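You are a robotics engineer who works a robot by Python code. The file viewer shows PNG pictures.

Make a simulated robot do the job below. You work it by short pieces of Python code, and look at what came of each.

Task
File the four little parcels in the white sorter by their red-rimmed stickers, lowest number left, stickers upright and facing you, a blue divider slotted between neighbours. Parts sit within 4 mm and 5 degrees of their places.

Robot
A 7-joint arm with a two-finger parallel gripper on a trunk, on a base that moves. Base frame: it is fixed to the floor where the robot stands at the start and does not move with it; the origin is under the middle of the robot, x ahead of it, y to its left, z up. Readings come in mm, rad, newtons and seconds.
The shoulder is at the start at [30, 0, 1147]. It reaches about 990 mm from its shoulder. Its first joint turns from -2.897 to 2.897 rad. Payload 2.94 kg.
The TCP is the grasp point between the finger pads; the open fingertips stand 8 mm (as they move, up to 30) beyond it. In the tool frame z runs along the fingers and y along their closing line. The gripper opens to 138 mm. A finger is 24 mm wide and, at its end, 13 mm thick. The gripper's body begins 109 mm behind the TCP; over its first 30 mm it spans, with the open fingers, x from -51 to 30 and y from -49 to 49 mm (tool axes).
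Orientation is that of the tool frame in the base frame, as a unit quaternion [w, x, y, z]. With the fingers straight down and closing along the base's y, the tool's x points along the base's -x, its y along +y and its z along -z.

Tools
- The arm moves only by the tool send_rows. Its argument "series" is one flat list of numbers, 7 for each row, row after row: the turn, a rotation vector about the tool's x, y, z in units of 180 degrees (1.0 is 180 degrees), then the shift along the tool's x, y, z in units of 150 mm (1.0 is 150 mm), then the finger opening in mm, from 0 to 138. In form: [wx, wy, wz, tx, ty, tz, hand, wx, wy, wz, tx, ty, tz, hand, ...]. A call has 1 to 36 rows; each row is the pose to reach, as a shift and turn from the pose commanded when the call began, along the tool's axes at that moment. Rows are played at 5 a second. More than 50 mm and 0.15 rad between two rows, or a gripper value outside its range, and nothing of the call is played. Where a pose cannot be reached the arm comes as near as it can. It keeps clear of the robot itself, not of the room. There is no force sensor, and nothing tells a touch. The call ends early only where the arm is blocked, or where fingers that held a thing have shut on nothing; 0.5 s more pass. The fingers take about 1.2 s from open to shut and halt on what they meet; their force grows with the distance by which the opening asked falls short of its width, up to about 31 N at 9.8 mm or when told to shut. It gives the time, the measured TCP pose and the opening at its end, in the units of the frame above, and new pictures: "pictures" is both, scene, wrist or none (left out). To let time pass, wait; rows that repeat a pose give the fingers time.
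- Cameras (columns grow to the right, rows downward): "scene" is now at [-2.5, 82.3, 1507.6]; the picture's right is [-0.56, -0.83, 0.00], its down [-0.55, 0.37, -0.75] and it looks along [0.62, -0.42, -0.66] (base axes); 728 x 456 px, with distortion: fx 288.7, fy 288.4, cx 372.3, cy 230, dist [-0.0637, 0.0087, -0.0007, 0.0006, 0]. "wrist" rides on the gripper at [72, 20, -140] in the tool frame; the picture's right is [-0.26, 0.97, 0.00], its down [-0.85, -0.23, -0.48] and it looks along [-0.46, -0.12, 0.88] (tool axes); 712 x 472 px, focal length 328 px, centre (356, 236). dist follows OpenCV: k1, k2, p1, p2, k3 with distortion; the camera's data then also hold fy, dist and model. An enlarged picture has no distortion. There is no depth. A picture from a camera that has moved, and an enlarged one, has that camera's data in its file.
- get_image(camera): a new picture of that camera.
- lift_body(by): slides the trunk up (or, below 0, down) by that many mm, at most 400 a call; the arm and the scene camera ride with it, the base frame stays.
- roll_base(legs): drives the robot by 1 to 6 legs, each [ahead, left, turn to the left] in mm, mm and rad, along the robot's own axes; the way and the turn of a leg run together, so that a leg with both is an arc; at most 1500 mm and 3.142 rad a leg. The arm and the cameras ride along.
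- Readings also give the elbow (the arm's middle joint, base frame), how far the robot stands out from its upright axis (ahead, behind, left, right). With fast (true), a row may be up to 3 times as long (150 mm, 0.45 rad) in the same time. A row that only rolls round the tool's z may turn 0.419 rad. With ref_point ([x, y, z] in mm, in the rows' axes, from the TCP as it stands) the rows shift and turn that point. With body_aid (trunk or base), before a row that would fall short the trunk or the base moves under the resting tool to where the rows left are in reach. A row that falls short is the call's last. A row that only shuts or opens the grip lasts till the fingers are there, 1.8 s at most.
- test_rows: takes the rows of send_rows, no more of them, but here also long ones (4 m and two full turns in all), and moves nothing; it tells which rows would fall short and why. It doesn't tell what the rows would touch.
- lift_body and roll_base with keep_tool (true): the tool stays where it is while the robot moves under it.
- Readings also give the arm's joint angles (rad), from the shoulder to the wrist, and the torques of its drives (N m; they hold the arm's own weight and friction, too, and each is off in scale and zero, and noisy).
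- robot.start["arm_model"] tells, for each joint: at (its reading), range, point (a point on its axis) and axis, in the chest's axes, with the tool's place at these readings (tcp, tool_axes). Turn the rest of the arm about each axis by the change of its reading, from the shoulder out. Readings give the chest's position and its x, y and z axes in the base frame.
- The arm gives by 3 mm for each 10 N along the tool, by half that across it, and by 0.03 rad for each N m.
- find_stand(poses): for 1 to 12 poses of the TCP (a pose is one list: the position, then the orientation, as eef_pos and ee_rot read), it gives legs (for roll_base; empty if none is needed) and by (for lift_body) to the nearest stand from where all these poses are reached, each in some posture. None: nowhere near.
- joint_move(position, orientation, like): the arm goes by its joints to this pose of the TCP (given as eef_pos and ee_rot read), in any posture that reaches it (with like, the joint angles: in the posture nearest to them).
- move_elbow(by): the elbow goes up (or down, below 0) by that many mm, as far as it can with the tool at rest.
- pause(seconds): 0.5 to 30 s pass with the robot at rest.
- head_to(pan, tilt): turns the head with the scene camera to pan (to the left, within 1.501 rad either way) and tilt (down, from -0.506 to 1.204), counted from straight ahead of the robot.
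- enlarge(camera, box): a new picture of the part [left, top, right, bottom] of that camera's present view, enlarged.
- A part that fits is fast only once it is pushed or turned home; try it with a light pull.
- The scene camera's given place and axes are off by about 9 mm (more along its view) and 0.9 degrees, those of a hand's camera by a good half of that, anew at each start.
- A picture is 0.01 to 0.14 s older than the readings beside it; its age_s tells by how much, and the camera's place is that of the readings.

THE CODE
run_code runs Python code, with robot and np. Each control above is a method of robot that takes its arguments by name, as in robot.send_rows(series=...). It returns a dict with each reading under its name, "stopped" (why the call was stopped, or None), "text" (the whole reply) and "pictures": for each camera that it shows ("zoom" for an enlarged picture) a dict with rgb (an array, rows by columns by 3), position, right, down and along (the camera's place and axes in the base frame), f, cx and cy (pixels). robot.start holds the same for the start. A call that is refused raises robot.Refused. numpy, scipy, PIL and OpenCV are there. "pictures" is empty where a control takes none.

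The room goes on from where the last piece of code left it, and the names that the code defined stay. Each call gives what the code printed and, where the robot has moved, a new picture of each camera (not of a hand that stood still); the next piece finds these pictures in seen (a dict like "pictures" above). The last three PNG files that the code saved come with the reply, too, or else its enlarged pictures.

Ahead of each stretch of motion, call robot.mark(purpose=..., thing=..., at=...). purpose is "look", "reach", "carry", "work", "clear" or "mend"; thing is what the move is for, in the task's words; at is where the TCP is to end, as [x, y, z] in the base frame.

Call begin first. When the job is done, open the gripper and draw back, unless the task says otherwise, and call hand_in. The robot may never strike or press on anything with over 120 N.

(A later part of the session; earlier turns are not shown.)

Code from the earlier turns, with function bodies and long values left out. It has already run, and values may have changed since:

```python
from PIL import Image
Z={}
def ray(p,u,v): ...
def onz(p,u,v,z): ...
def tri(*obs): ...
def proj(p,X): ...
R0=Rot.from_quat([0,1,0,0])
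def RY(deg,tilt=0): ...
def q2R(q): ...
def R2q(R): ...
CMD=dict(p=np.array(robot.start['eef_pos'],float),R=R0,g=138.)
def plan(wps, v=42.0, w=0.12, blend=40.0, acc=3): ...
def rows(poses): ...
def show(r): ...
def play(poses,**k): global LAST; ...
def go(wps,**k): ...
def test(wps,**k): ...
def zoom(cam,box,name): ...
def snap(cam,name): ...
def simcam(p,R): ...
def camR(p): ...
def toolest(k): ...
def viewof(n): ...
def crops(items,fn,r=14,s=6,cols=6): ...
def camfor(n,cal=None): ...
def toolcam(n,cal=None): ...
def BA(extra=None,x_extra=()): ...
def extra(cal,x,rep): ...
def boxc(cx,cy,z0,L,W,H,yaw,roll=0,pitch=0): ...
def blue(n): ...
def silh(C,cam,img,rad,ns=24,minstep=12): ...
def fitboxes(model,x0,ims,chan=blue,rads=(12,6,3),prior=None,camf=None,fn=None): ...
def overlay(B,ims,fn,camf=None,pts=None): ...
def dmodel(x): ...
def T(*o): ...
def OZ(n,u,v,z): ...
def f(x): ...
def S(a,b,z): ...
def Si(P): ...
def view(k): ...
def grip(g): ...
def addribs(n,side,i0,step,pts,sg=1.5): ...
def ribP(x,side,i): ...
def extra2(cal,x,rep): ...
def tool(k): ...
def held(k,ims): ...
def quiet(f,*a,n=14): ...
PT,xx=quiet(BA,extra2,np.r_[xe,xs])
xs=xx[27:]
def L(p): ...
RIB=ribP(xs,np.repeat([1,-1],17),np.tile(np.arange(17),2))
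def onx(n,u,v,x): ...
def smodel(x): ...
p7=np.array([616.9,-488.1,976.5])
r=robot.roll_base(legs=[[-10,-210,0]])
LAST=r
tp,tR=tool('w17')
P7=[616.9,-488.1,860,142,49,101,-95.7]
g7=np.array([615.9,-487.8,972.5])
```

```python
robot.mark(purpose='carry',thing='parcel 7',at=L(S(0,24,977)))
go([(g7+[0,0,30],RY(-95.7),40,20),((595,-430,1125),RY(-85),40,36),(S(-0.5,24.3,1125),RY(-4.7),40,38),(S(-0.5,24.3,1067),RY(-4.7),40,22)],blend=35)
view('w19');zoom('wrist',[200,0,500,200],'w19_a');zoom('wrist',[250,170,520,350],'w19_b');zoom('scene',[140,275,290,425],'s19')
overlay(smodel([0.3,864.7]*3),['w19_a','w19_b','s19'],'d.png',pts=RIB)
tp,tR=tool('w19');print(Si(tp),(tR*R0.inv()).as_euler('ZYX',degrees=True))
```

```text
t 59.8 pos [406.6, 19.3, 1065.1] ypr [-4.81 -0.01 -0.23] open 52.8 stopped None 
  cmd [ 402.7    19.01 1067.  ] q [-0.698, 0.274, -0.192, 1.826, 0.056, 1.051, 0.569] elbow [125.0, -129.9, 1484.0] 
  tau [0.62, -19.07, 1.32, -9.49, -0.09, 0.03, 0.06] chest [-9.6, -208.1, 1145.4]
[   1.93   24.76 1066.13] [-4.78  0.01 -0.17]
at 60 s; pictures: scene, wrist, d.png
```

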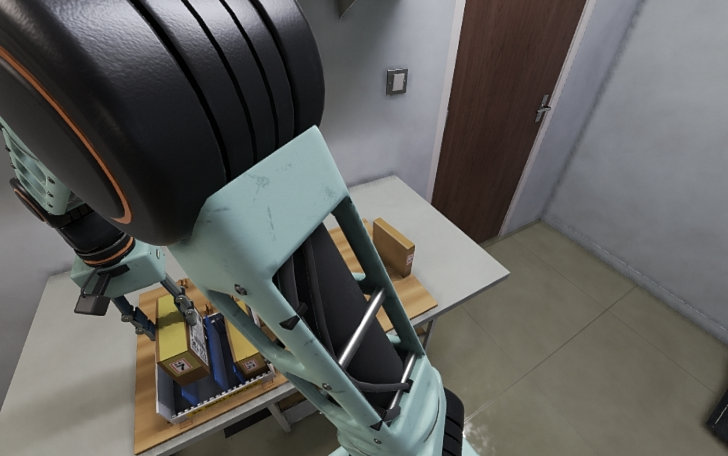

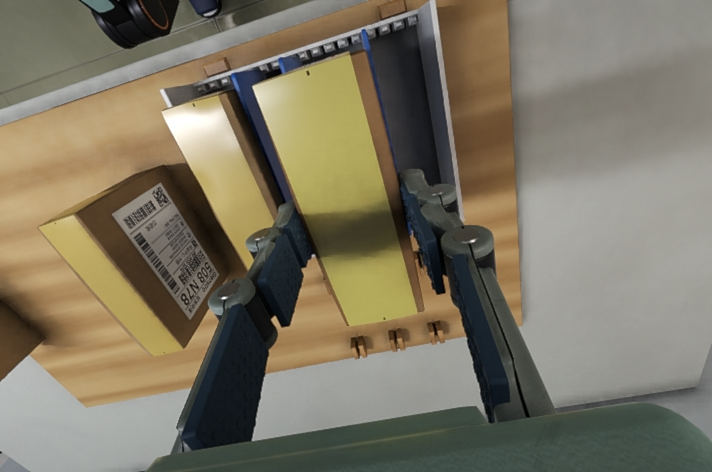

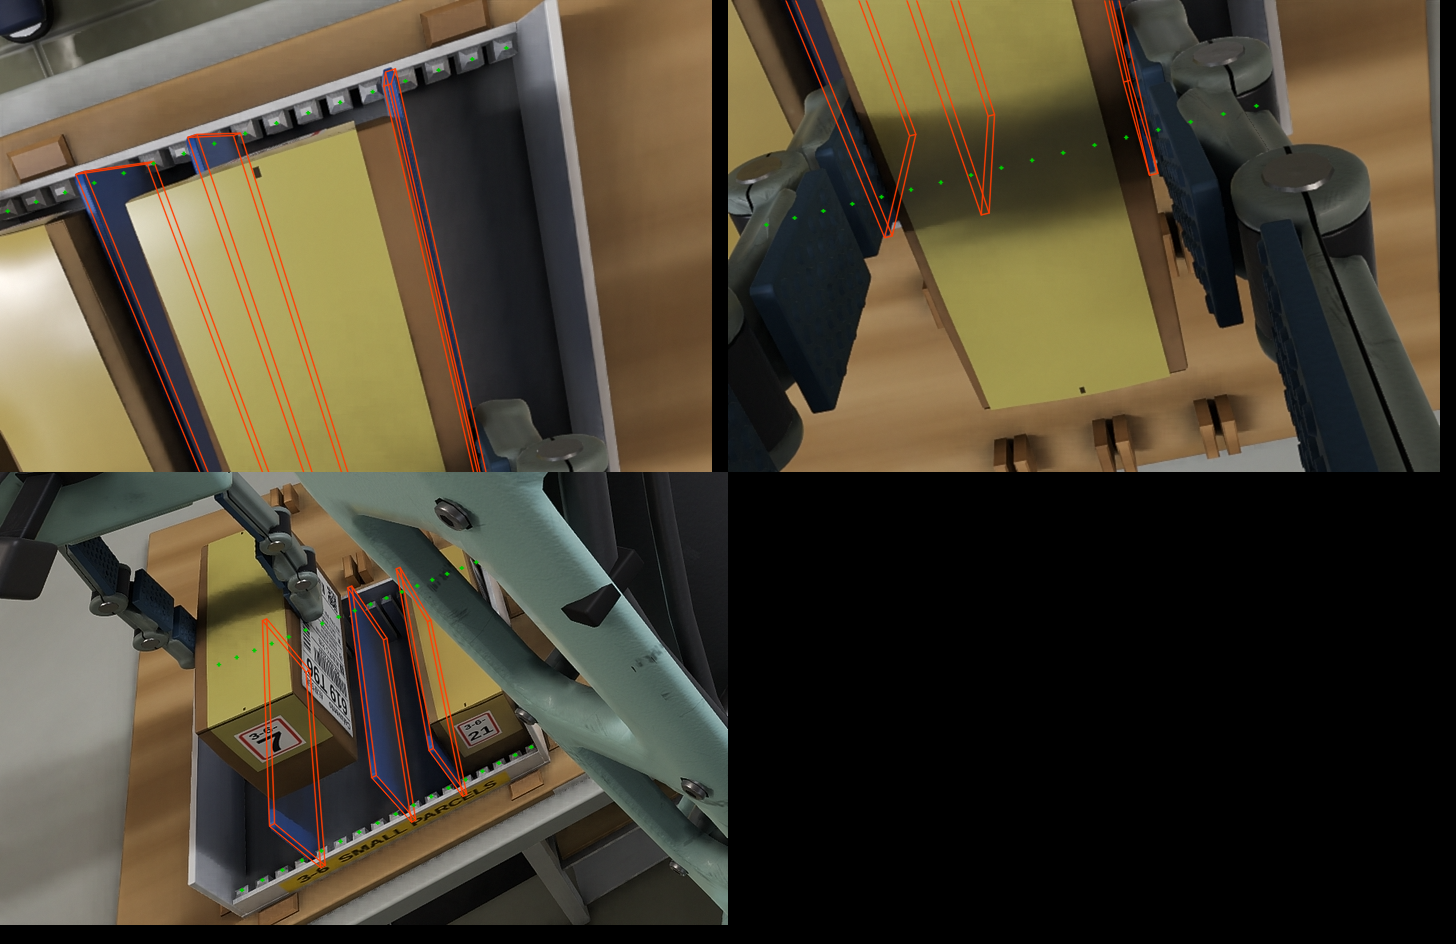

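```python
zoom('wrist',[215,15,425,105],'w19_d')
def shift(ims): 
    d=fitboxes(lambda x:[c+x for c in smodel([0.3,864.7]*3)],[0,0,0],ims,rads=(6,3),prior=lambda x:x[2:]/.3);print('divider shift',ims,Si(d+[xs[0],xs[1],0]))
shift(['w19_a','w19_d']);shift(['s19'])
zt=tp[2]-11.8
print(Si(np.array([OZ('w19_a',126,206,zt),OZ('w19_a',397,123,zt),OZ('w19_b',257,408,zt),OZ('w19_b',460,368,zt)])))
print('dots',Si(T(('w19_a',257,172),('s19',244,237))),Si(T(('w19_b',354,390),('s19',242,61))))
print('scene top FL FR',Si(OZ('s19',195,261,zt)),Si(OZ('s19',295,221,zt)),'bottom FL FR',Si(OZ('s19',275,324,zt-101)),Si(OZ('s19',356,289,zt-101)))
overlay([],['w19_d','s19'],'d.png',pts=RIB)
```

```text
n 169 med 0.42708801997457446
divider shift ['w19_a', 'w19_d'] [-0.08 -0.49  1.75]
n 102 med 0.45556443335167063
divider shift ['s19'] [-0.87 -0.01  0.25]
[[ -68.62    0.81 1054.33]
 [ -68.06   50.18 1054.33]
 [  70.1     1.16 1054.33]
 [  70.45   48.96 1054.33]]
dots [ -67.86   25.41 1053.51] [  67.98   24.76 1055.99]
scene top FL FR [ -71.1    49.54 1054.33] [ -72.53   -0.22 1054.33] bottom FL FR [-67.78  48.89 953.33] [-69.47   1.22 953.33]
at 60 s; pictures: d.png
```

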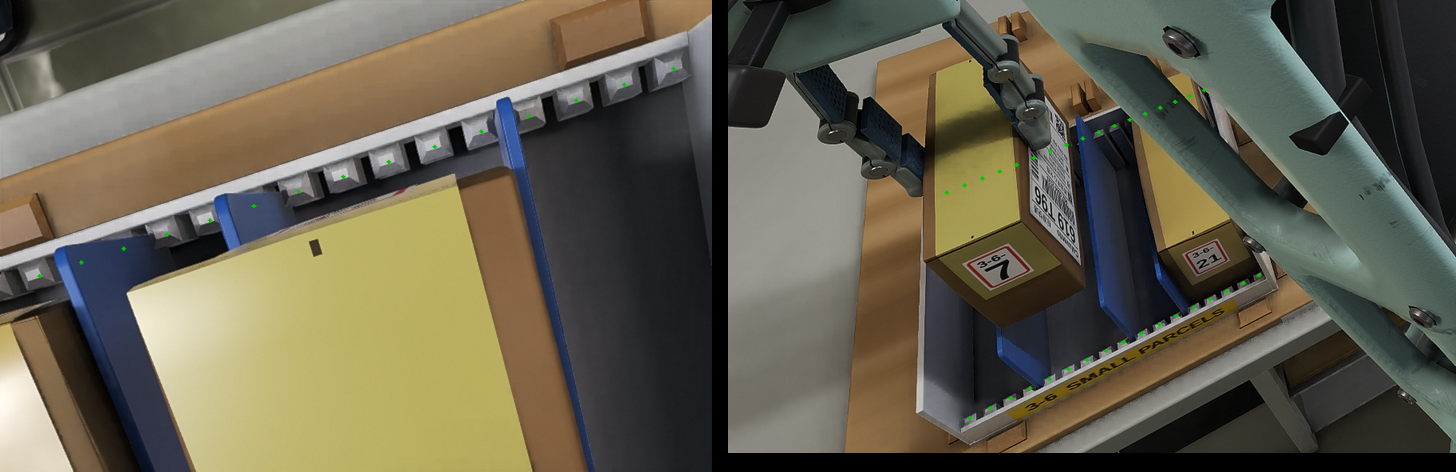

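```python
go([(S(-1.3,22.9,1063),RY(-4.7),40,6),(S(-1.3,22.9,1040),RY(-4.7),40,10),(S(-1.3,23,992),RY(-4.7),40,17),(S(-1.3,23,977.8),RY(-4.7),40,9)],blend=1,acc=2)
view('w20');zoom('wrist',[200,0,500,200],'w20_a');zoom('scene',[140,275,290,425],'s20')
tp,tR=tool('w20');print(Si(tp));shift(['w20_a','w20'])
```

```text
t 62.1 pos [404.1, 17.5, 978.4] ypr [-4.81 -0.24 -0.22] open 52.8 stopped None 
  cmd [401.8   17.78 977.8 ] q [-0.707, 0.396, -0.211, 1.941, 0.105, 0.813, 0.524] elbow [154.4, -104.8, 1468.1] 
  tau [0.73, -16.69, 0.81, -7.56, -0.18, 0.09, 0.02] chest [-11.3, -208.1, 1145.9]
[  0.2   22.95 978.08]
n 214 med 0.5062531780046059
divider shift ['w20_a', 'w20'] [-0.58 -0.11  0.3 ]
at 62 s; pictures: scene, wrist, 153_zoom.png, 154_zoom.png
```

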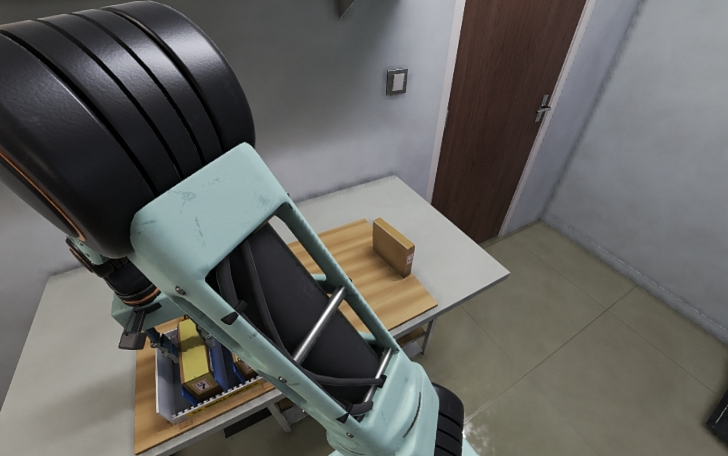

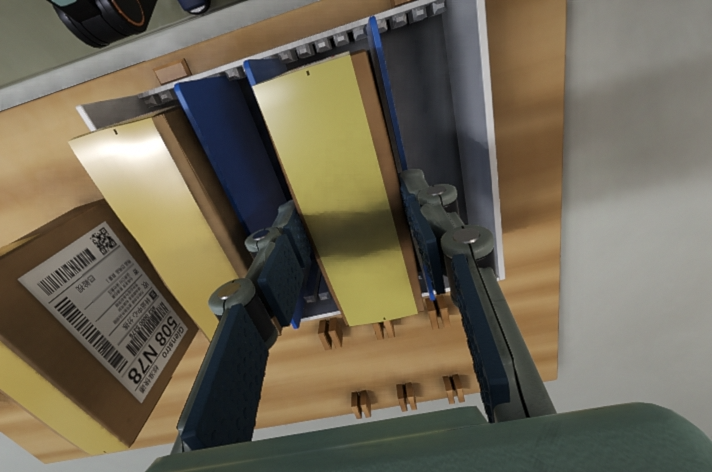

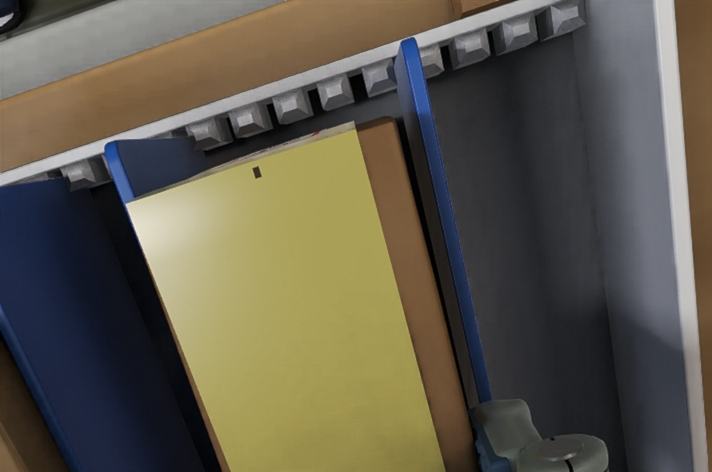

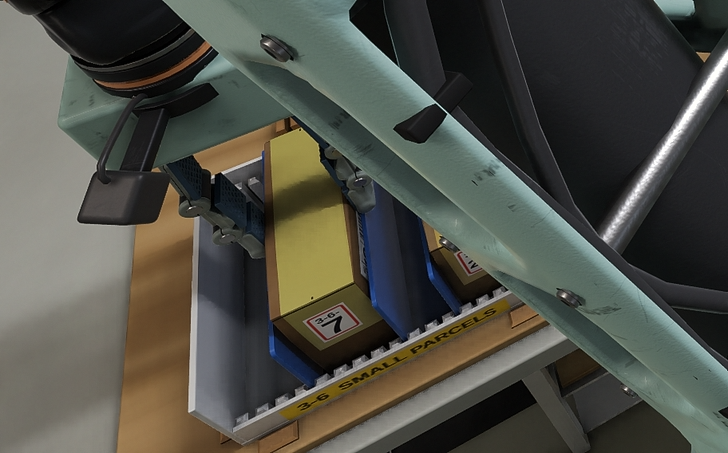

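```python
zoom('scene',[345,205,445,285],'s20_12')
robot.mark(purpose='clear',thing='parcel 7',at=L(S(-1.3,23,1050)))
grip(66)
robot.mark(purpose='reach',thing='parcel 12',at=[446,-519,994])
go([(S(-1.3,23,1055),RY(-4.7),66,30),((445,-518,1060),RY(3),54),((445,-518,1030),RY(3),52,22)],blend=30)
view('w21');zoom('wrist',[230,20,450,165],'w21_a');zoom('wrist',[260,165,480,310],'w21_b')
tp,tR=tool('w21');print(tp,(tR*R0.inv()).as_euler('ZYX',degrees=True))
P12=[446.2,-518.9,860,149.5,26.5,121.5,3.4]
overlay([boxc(*P12)],['w21_a','w21_b','s20_12','w1_12'],'d.png')
Image.fromarray(np.hstack([Z['w21_a']['rgb'],Z['w21_b']['rgb']])).save('f.png')
```

```text
t 62.6 pos [405.5, 17.0, 977.4] ypr [-4.81 -0.23 -0.1 ] open 66.1 stopped None 
  cmd [401.8   17.78 977.8 ] q [-0.705, 0.398, -0.209, 1.943, 0.106, 0.81, 0.522] elbow [154.4, -104.8, 1468.1] 
  tau [1.03, -18.22, 1.16, -6.52, -0.01, -0.15, -0.07] chest [-10.9, -207.9, 1145.7]
t 66.9 pos [445.9, -517.4, 1031.8] ypr [ 2.86 -0.11 -0.23] open 53.1 stopped None 
  cmd [ 445. -518. 1030.] q [0.274, 0.553, -0.494, 1.576, 0.284, 1.082, -0.89] elbow [222.9, -281.7, 1437.8] 
  tau [1.08, -22.54, -0.62, -8.74, -0.16, -0.04, -0.03] chest [-10.8, -207.8, 1146.2]
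[ 445.63 -517.54 1031.13] [ 2.9  -0.05 -0.13]
at 67 s; pictures: scene, wrist, d.png, f.png
```

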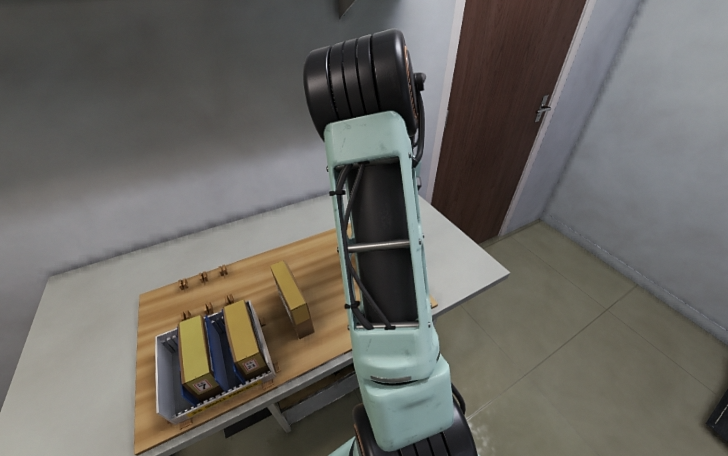

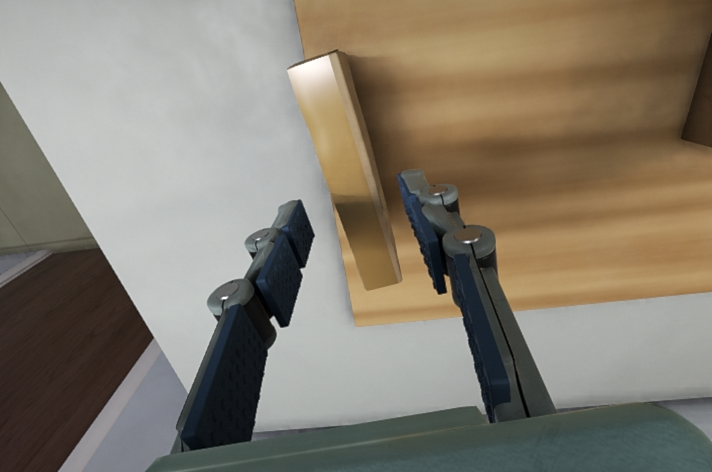

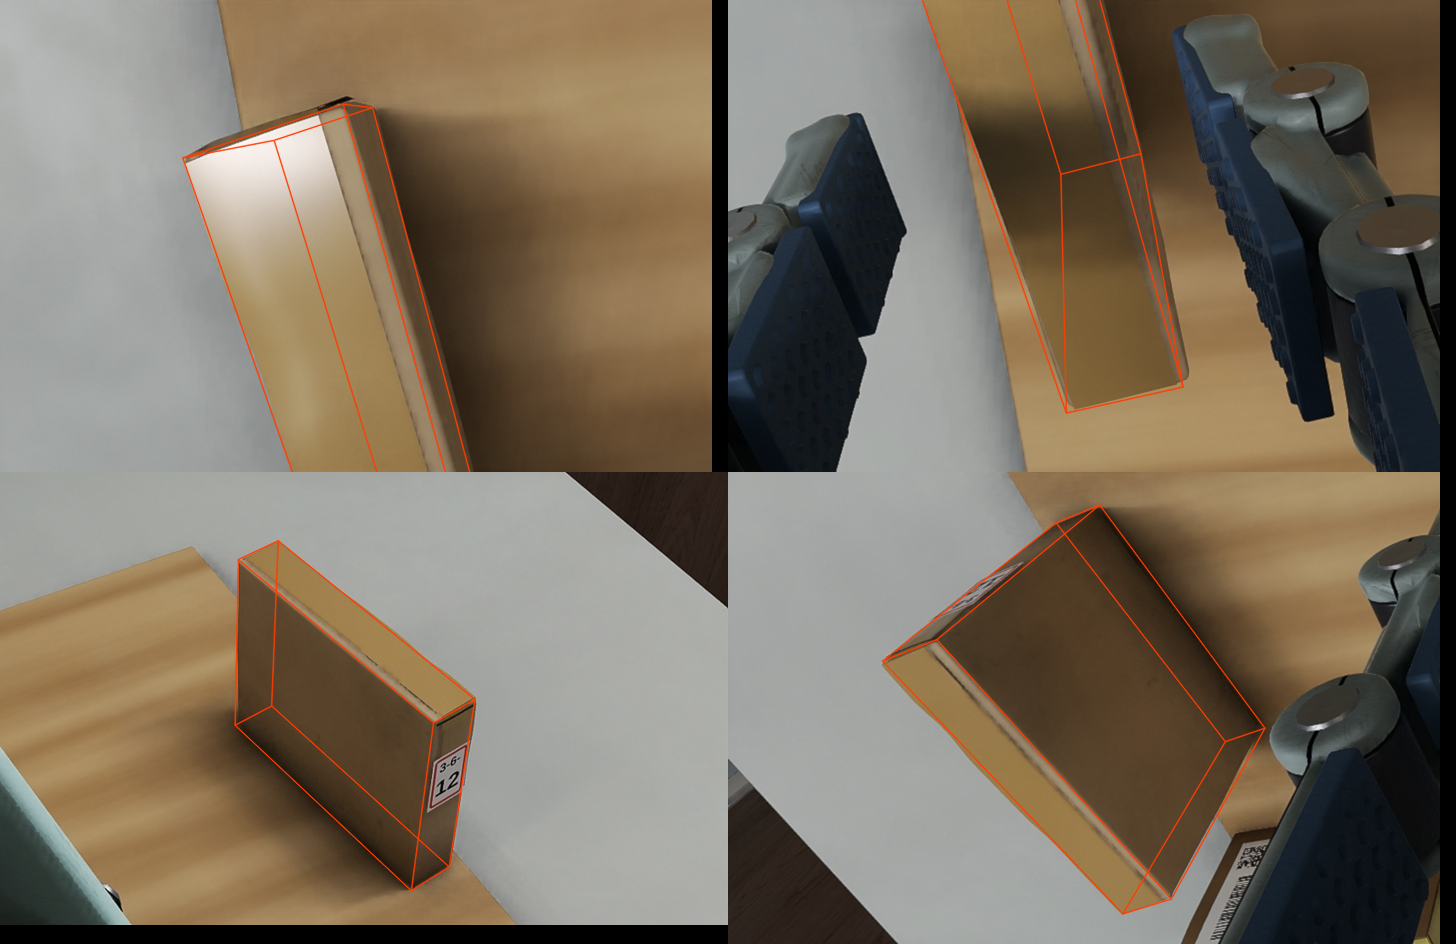

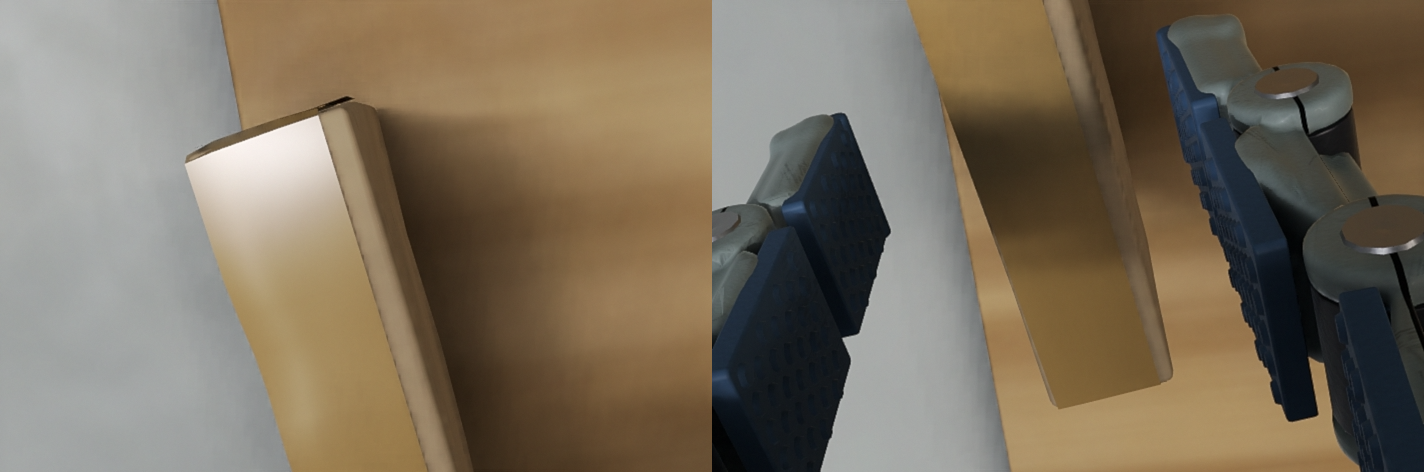

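```python
g12=np.array([445,-518.8,993.3])
go([(g12,RY(3.6),46,16)],acc=2)
grip(17)
view('w22');zoom('wrist',[200,0,500,200],'w22_a');zoom('scene',[140,275,290,425],'s22');print(tool('w22')[0])
overlay([boxc(*S(0,-72,864.5),142,49,97.3,xs[2]),boxc(*S(0,24,864.5),140,49,101,xs[2])],['s22'],'e.png',pts=RIB)
```

```text
t 68.0 pos [446.8, -520.7, 993.4] ypr [ 3.67  0.   -0.11] open 46.3 stopped None 
  cmd [ 445.  -518.8  993.3] q [0.293, 0.602, -0.468, 1.611, 0.305, 1.002, -0.922] elbow [234.7, -289.6, 1424.8] 
  tau [1.69, -21.81, -0.28, -7.76, -0.05, -0.03, 0.01] chest [-10.8, -207.8, 1146.2]
t 68.8 pos [446.9, -520.7, 993.3] ypr [ 3.67  0.   -0.11] open 29.3 stopped None 
  cmd [ 445.  -518.8  993.3] q [0.295, 0.602, -0.468, 1.611, 0.305, 1.002, -0.922] elbow [234.7, -289.6, 1424.8] 
  tau [0.82, -22.98, -0.55, -8.51, -0.14, -0.02, 0.04] chest [-10.8, -207.8, 1146.2]
[ 446.1  -519.79  993.26]
at 69 s; pictures: scene, wrist, e.png
```

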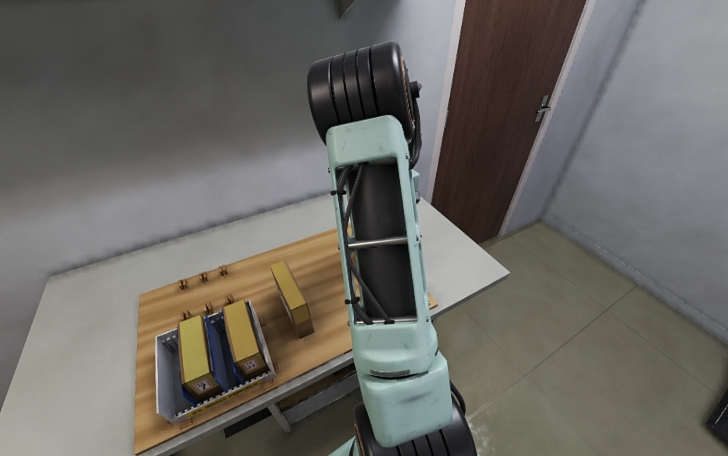

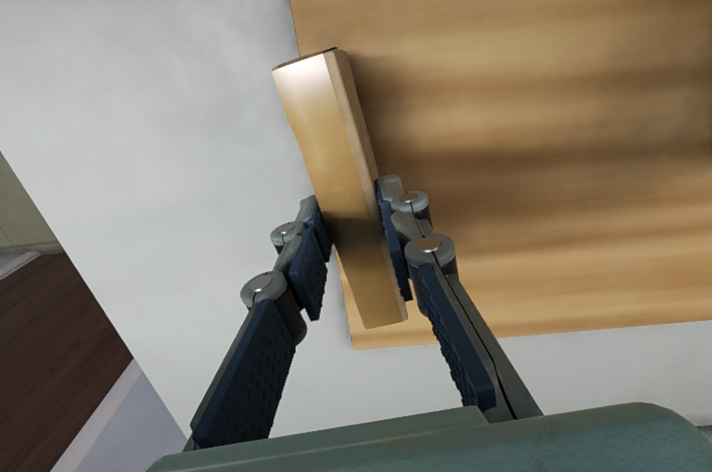

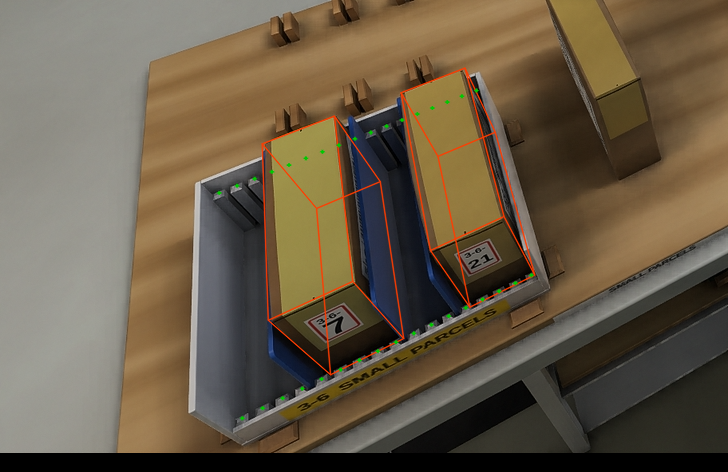

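```python
robot.mark(purpose='carry',thing='parcel 12',at=L(S(0,-24,998)))
go([(g12+[0,0,30],RY(3.6),17,20),((435,-400,1145),RY(1),17,36),(S(-1,-24.4,1145),RY(-4.7),17,38),(S(-1,-24.4,1092),RY(-4.7),17,20)],blend=30)
view('w23');zoom('wrist',[200,0,500,200],'w23_a');zoom('wrist',[250,170,520,350],'w23_b');zoom('scene',[150,265,300,415],'s23');zoom('wrist',[215,10,425,110],'w23_d')
overlay(smodel([0.3,864.7]*3),['w23_a','w23_b','s23','w23_d'],'d.png',pts=RIB)
tp,tR=tool('w23');print(Si(tp),(tR*R0.inv()).as_euler('ZYX',degrees=True));shift(['w23_a','w23_d'])
Image.fromarray(np.hstack([Z['w23_d']['rgb'],Z['w23_b']['rgb']])).save('f.png');Image.fromarray(Z['s23']['rgb']).save('g.png')
```

```text
t 73.4 pos [400.2, -29.2, 1090.3] ypr [-4.81 -0.   -0.11] open 29.3 stopped None 
  cmd [ 398.18  -29.48 1092.  ] q [-0.602, 0.173, -0.183, 1.887, 0.033, 1.084, 0.492] elbow [100.4, -155.8, 1493.2] 
  tau [1.41, -16.85, 1.58, -9.3, -0.08, -0.03, -0.03] chest [-10.1, -207.7, 1146.0]
[   0.16  -24.09 1090.76] [-4.83  0.   -0.05]
n 127 med 0.4114104009652047
divider shift ['w23_a', 'w23_d'] [-1.16 -0.92  5.93]
at 73 s; pictures: scene, wrist, d.png, f.png, g.png
```

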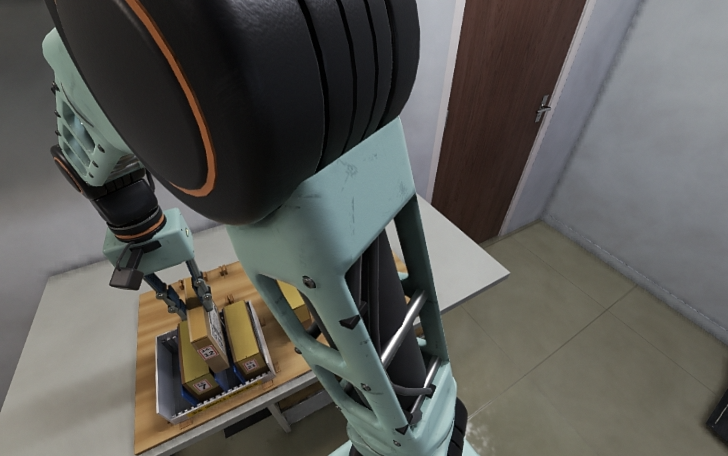

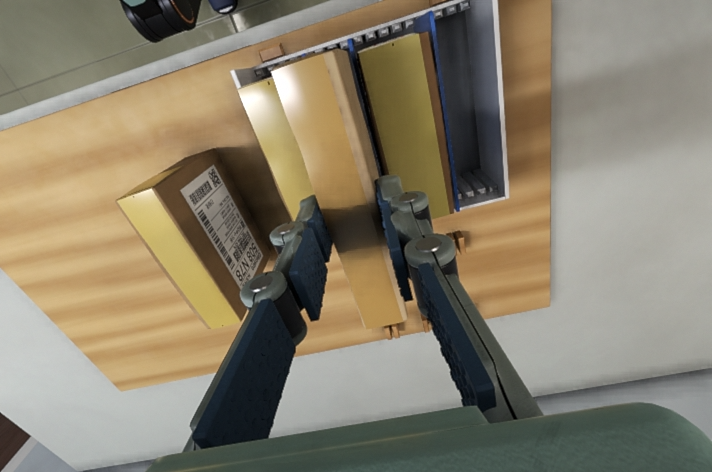

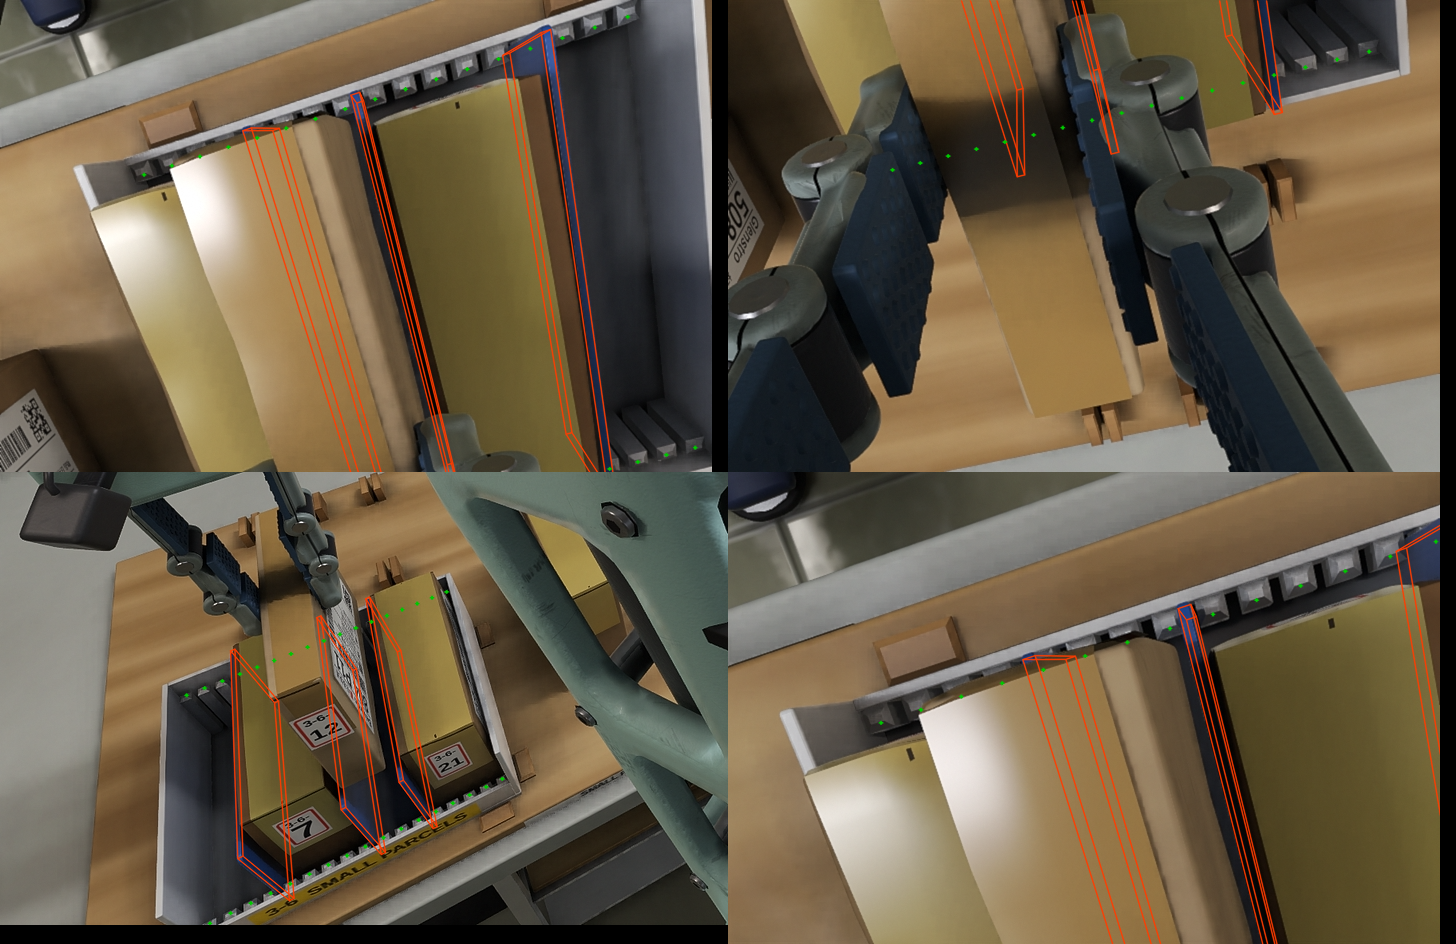

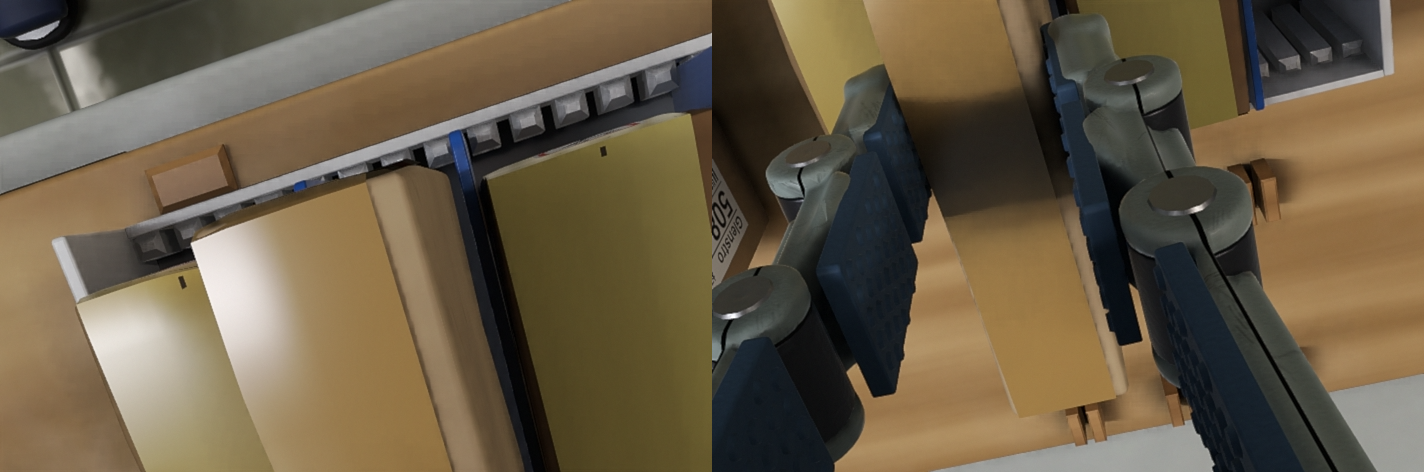

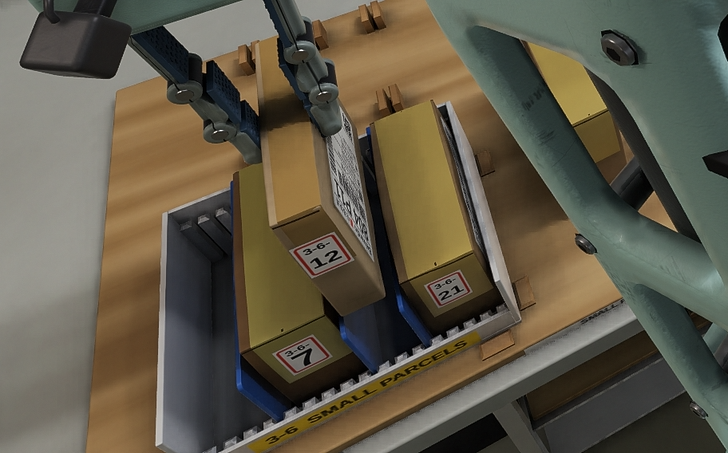

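```python
zt=tp[2]-11.8
print('wrist top',Si(np.array([OZ('w23_d',191,240,zt),OZ('w23_d',416,165,zt),OZ('w23_b',303,418,zt),OZ('w23_b',416,395,zt)])))
print('wrist bottom FL',Si(OZ('w23_d',447,172,zt-121)))
print('ribs',Si(np.array([OZ('w23_d',u,v,xs[5]) for u,v in[(529,123),(572,109),(617,94),(662,79)]])),Si(np.array([OZ('w23_b',u,v,xs[4]) for u,v in[(641,50),(610,57),(578,65)]])))
print('scene top FL FR',Si(OZ('s23',270,228,zt)),Si(OZ('s23',322,207,zt)),'bottom FL FR',Si(OZ('s23',341,316,zt-121)),Si(OZ('s23',386,296,zt-121)))
print('tri',Si(T(('w23_d',191,240),('s23',322,207))),Si(T(('w23_d',416,165),('s23',270,228))),Si(T(('w23_d',447,172),('s23',341,316))))
```

```text
wrist top [[ -73.99  -37.98 1078.96]
 [ -74.14   -9.59 1078.96]
 [  74.18  -38.16 1078.96]
 [  74.12  -11.12 1078.96]]
wrist bottom FL [-74.62  -9.62 957.96]
ribs [[-80.88  12.47 883.77]
 [-80.86  24.16 883.77]
 [-80.92  36.27 883.77]
 [-80.98  48.24 883.77]] [[ 79.51  96.16 918.56]
 [ 79.22  84.58 918.56]
 [ 79.24  72.47 918.56]]
scene top FL FR [ -76.89  -12.35 1078.96] [ -77.23  -38.8  1078.96] bottom FL FR [-73.89  -9.39 957.96] [-74.51 -37.08 957.96]
tri [ -74.36  -38.32 1075.65] [ -73.99  -10.38 1074.75] [-74.57  -9.63 959.07]
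at 73 s; pictures: none, as the robot has not moved
```

```python
go([(S(-1.8,-24.6,1086),RY(-4.7),17,7),(S(-1.8,-24.5,1045),RY(-4.7),17,10),(S(-1.6,-24.3,1010),RY(-4.7),17,13),(S(-1.6,-24.3,998.2),RY(-4.7),17,9)],blend=1,acc=2)
view('w24');zoom('wrist',[200,0,500,200],'w24_a');zoom('scene',[140,275,290,425],'s24')
tp,tR=tool('w24');print(Si(tp))
```

```text
t 75.8 pos [400.1, -30.4, 999.2] ypr [-4.81  0.    0.  ] open 29.3 stopped None 
  cmd [397.59 -29.33 998.2 ] q [-0.581, 0.3, -0.164, 2.014, 0.066, 0.831, 0.463] elbow [137.6, -133.9, 1481.8] 
  tau [1.56, -16.56, 1.38, -5.67, -0.09, 0.05, 0.05] chest [-10.3, -207.8, 1146.1]
[ -0.07 -24.74 998.62]
at 76 s; pictures: scene, wrist, 178_zoom.png, 179_zoom.png
```

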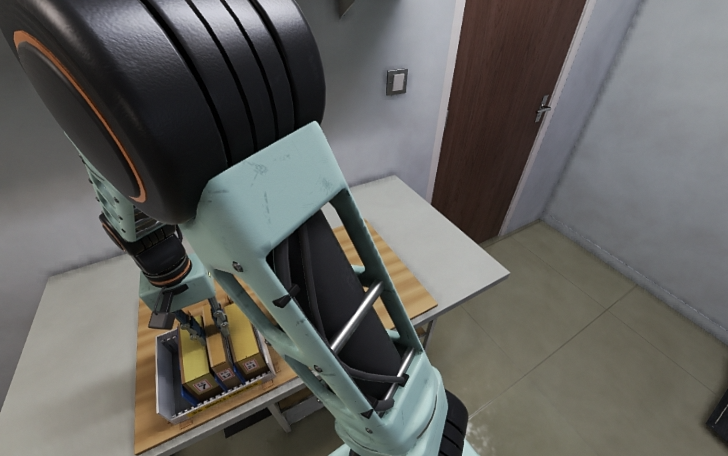

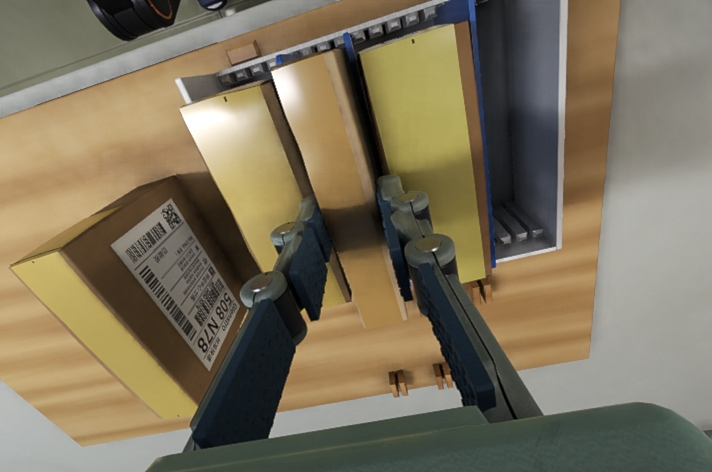

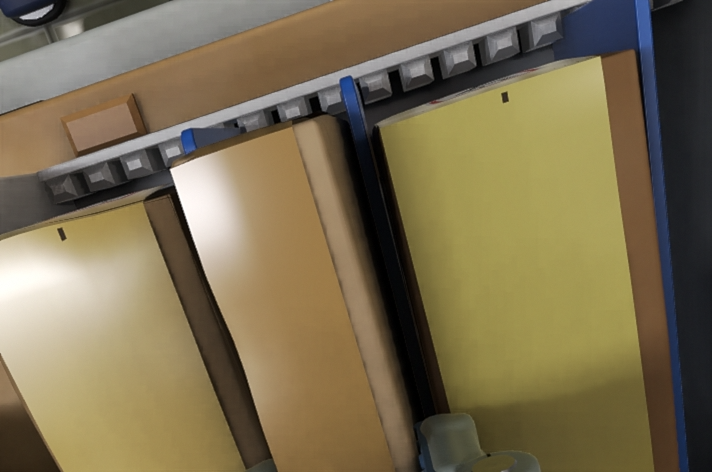

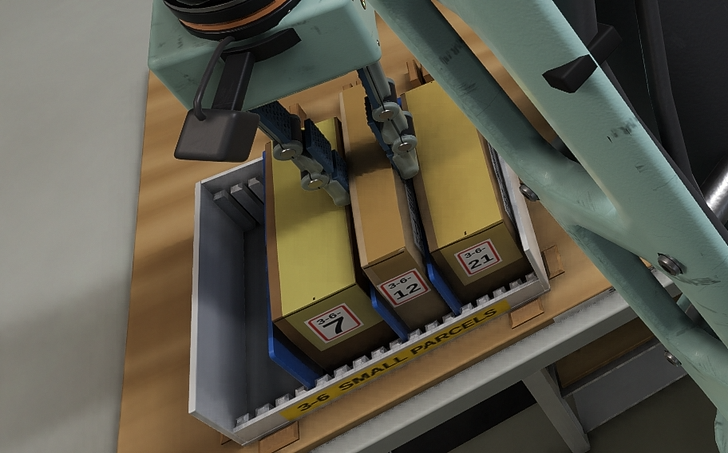

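```python
robot.mark(purpose='clear',thing='parcel 12',at=L(S(-1.6,-24.3,1055)))
grip(42)
robot.mark(purpose='reach',thing='parcel 4',at=[433,-205,995])
go([(S(-1.6,-24.3,1058),RY(-4.7),46,28),((432,-204.5,1060),RY(-2.8),64),((432,-204.5,1032),RY(-2.8),64,22)],blend=28)
view('w25');zoom('wrist',[230,20,450,165],'w25_a');zoom('wrist',[260,170,480,315],'w25_b')
tp,tR=tool('w25');print(tp,(tR*R0.inv()).as_euler('ZYX',degrees=True))
P4=[433.3,-204.9,860,145,37.5,127.5,-2.8]
overlay([boxc(*P4)],['w25_a','w25_b','sX','w23'],'d.png')
Image.fromarray(np.hstack([Z['w25_a']['rgb'],Z['w25_b']['rgb']])).save('f.png')
```

```text
t 76.3 pos [400.2, -30.7, 999.0] ypr [-4.81 -0.01 -0.34] open 42.3 stopped None 
  cmd [397.59 -29.33 998.2 ] q [-0.583, 0.304, -0.166, 2.009, 0.063, 0.838, 0.468] elbow [139.2, -135.6, 1477.6] 
  tau [-0.38, -16.26, 1.89, -6.42, -0.08, -0.05, 0.07] chest [-10.4, -207.9, 1146.1]
t 78.8 pos [433.4, -205.5, 1032.8] ypr [-3.09  0.23 -0.12] open 64.4 stopped None 
  cmd [ 432.  -204.5 1032. ] q [-0.271, 0.241, -0.298, 1.991, 0.086, 0.927, -0.016] elbow [135.6, -185.1, 1489.5] 
  tau [0.0, -16.02, 1.11, -8.05, -0.13, -0.16, 0.07] chest [-10.4, -207.8, 1146.0]
[ 432.94 -204.97 1032.39] [-3.01  0.17 -0.1 ]
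at 79 s; pictures: scene, wrist, d.png, f.png
```

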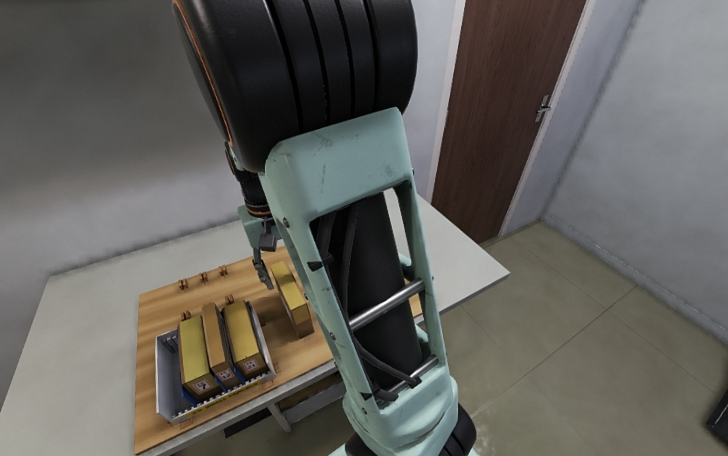

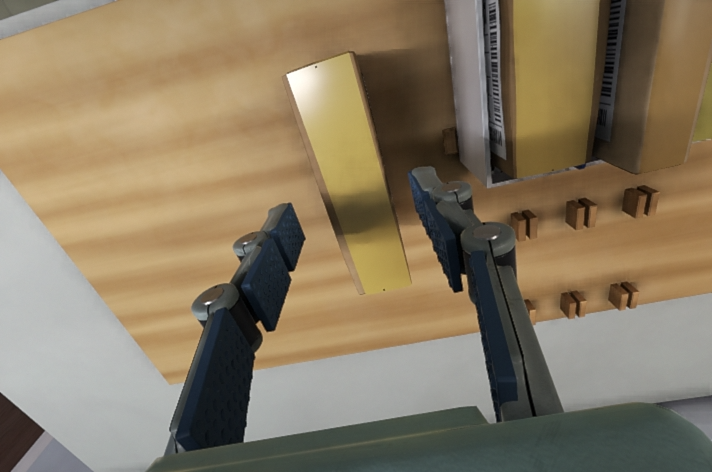

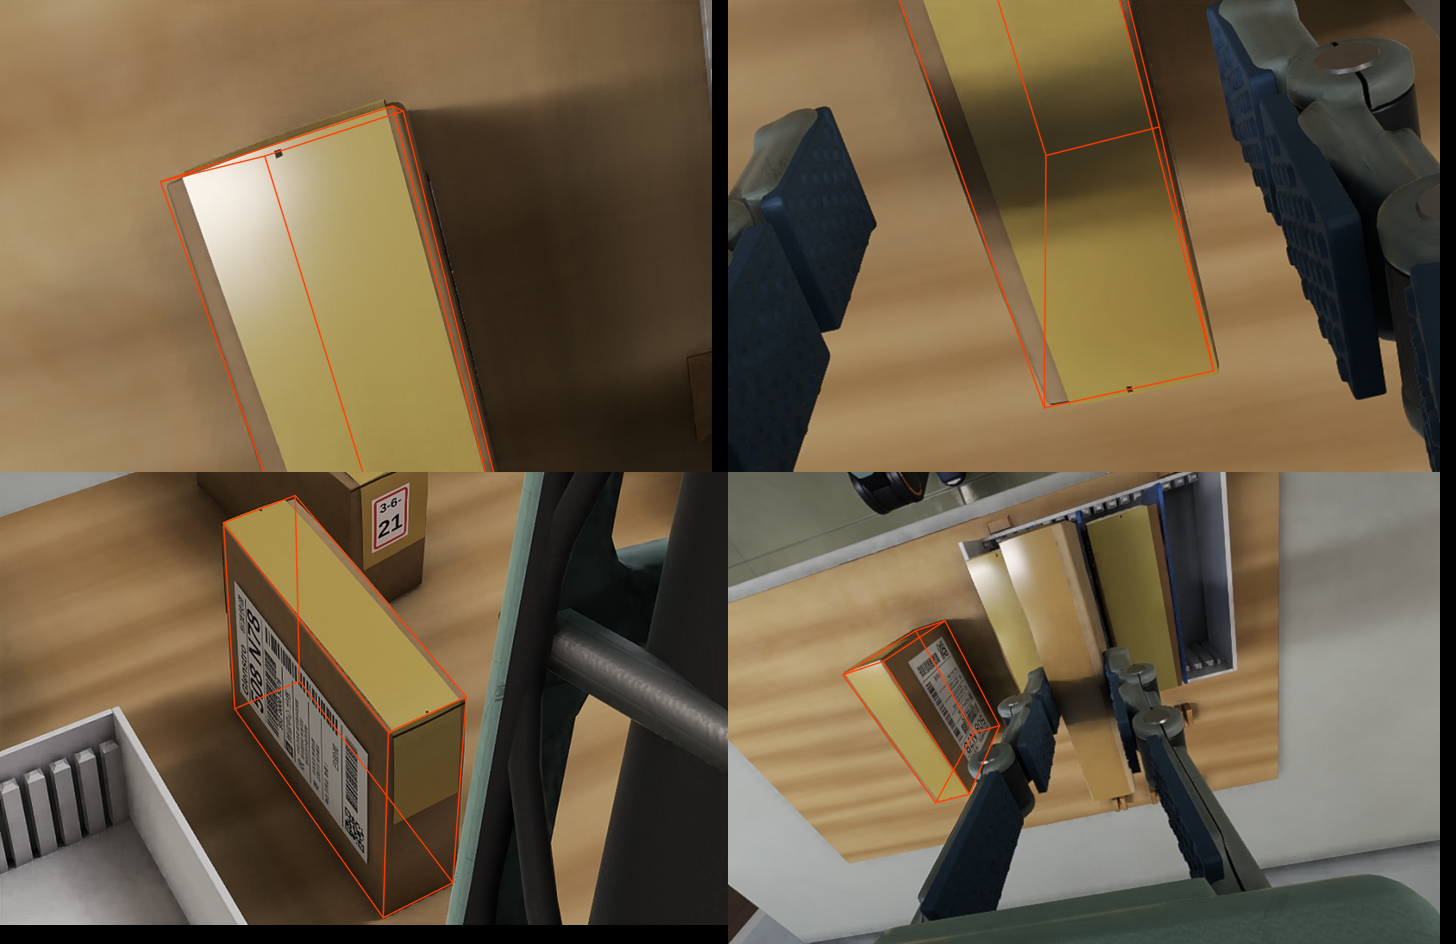

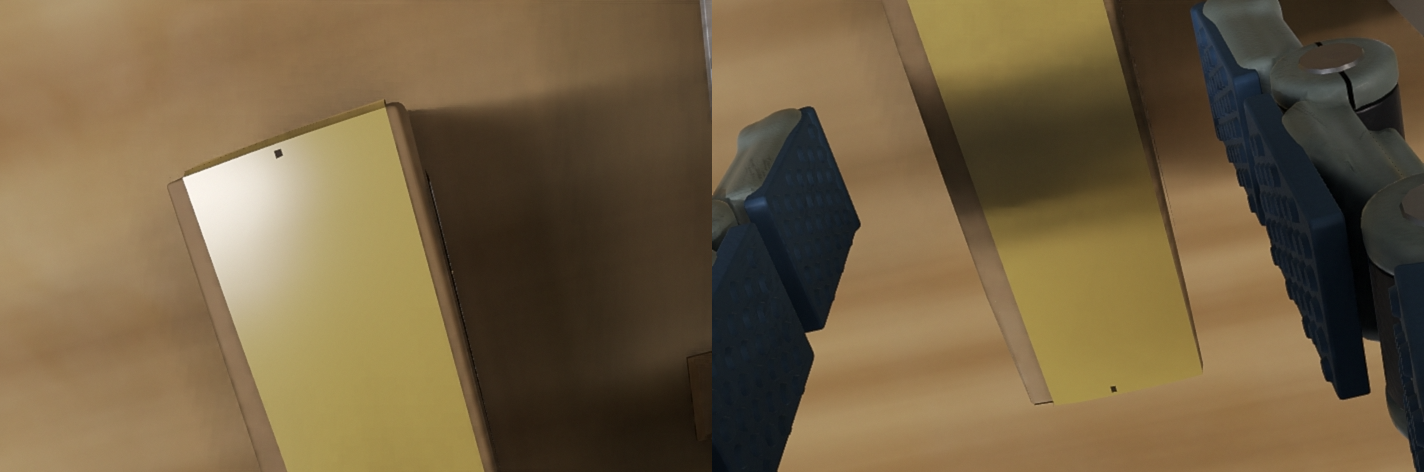

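```python
g4=np.array([432.2,-203.5,994.6])
go([(g4,RY(-2.7),58,16)],acc=2)
grip(29)
view('w26');print(tool('w26')[0])
W4=[(g4+[0,0,25],RY(-2.7),29,20),((430,-195,1148),RY(42),29,30),(S(-1,78,1148),RY(170),29,36),(S(-1,78,1120),RY(175.3),29,20),(S(-1,78,1094),RY(175.3),29,18)]
test(W4,blend=25,w=.14)
```

```text
t 79.9 pos [433.9, -205.0, 993.3] ypr [-2.86 -0.01 -0.23] open 59.2 stopped None 
  cmd [ 432.2 -203.5  994.6] q [-0.26, 0.304, -0.284, 2.035, 0.108, 0.817, -0.037] elbow [154.5, -183.0, 1482.3] 
  tau [0.75, -17.4, 1.26, -7.18, -0.09, 0.0, 0.06] chest [-10.2, -207.8, 1146.0]
t 80.6 pos [433.8, -205.1, 993.3] ypr [-2.86 -0.01 -0.23] open 40.8 stopped None 
  cmd [ 432.2 -203.5  994.6] q [-0.26, 0.304, -0.284, 2.037, 0.108, 0.817, -0.037] elbow [154.5, -183.0, 1482.3] 
  tau [0.84, -16.42, 1.11, -7.59, -0.06, 0.03, 0.0] chest [-10.3, -207.9, 1146.0]
[ 433.26 -204.37  993.58]
29 every row is in reach
at 81 s; pictures: scene, wrist
```

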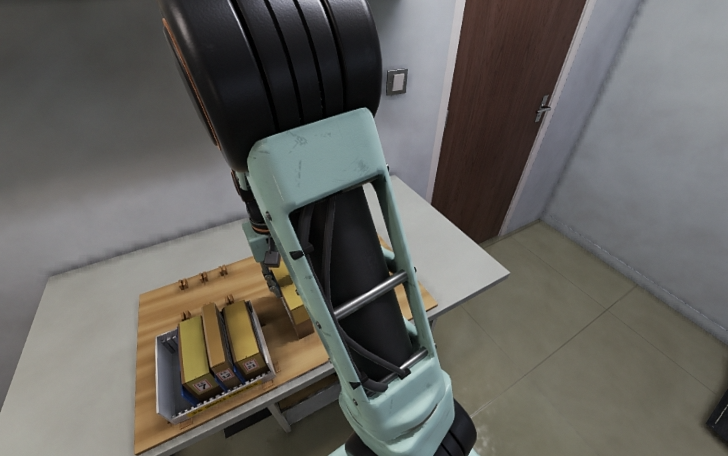

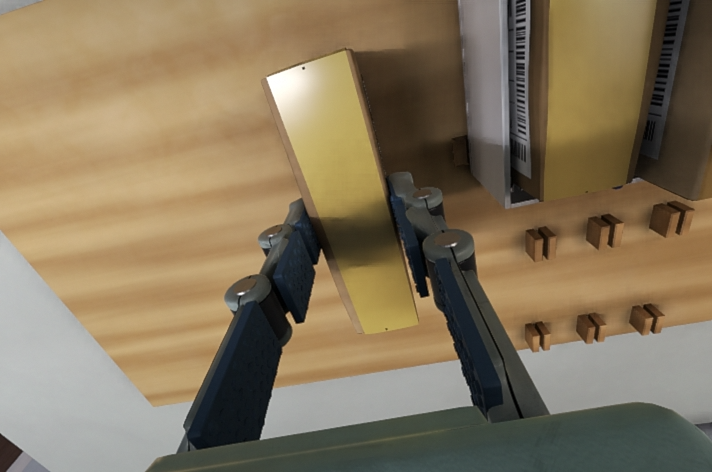

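```python
robot.mark(purpose='carry',thing='parcel 4',at=L(S(0,78,998.5)))
go(W4,blend=25,w=.14)
view('w27');zoom('wrist',[200,0,500,200],'w27_a');zoom('wrist',[250,170,520,350],'w27_b');zoom('scene',[90,290,240,440],'s27');zoom('wrist',[235,0,445,110],'w27_d')
overlay(smodel([0.3,864.7]*3),['w27_a','w27_b','s27','w27_d'],'d.png',pts=RIB)
tp,tR=tool('w27');print(Si(tp),(tR*R0.inv()).as_euler('ZYX',degrees=True))
Image.fromarray(np.hstack([Z['w27_d']['rgb'],Z['w27_b']['rgb']])).save('f.png');Image.fromarray(Z['s27']['rgb']).save('g.png')
```

```text
t 86.8 pos [406.7, 71.7, 1091.9] ypr [175.3    0.23   0.11] open 40.8 stopped None 
  cmd [ 406.64   72.57 1094.  ] q [-0.466, 0.325, 0.202, 1.676, -0.075, 1.147, -2.37] elbow [148.7, -136.6, 1477.7] 
  tau [0.69, -20.38, 2.52, -10.22, -0.1, -0.07, 0.08] chest [-10.2, -207.3, 1145.7]
[  -0.7    77.75 1092.54] [175.29   0.14   0.08]
at 87 s; pictures: scene, wrist, d.png, f.png, g.png
```

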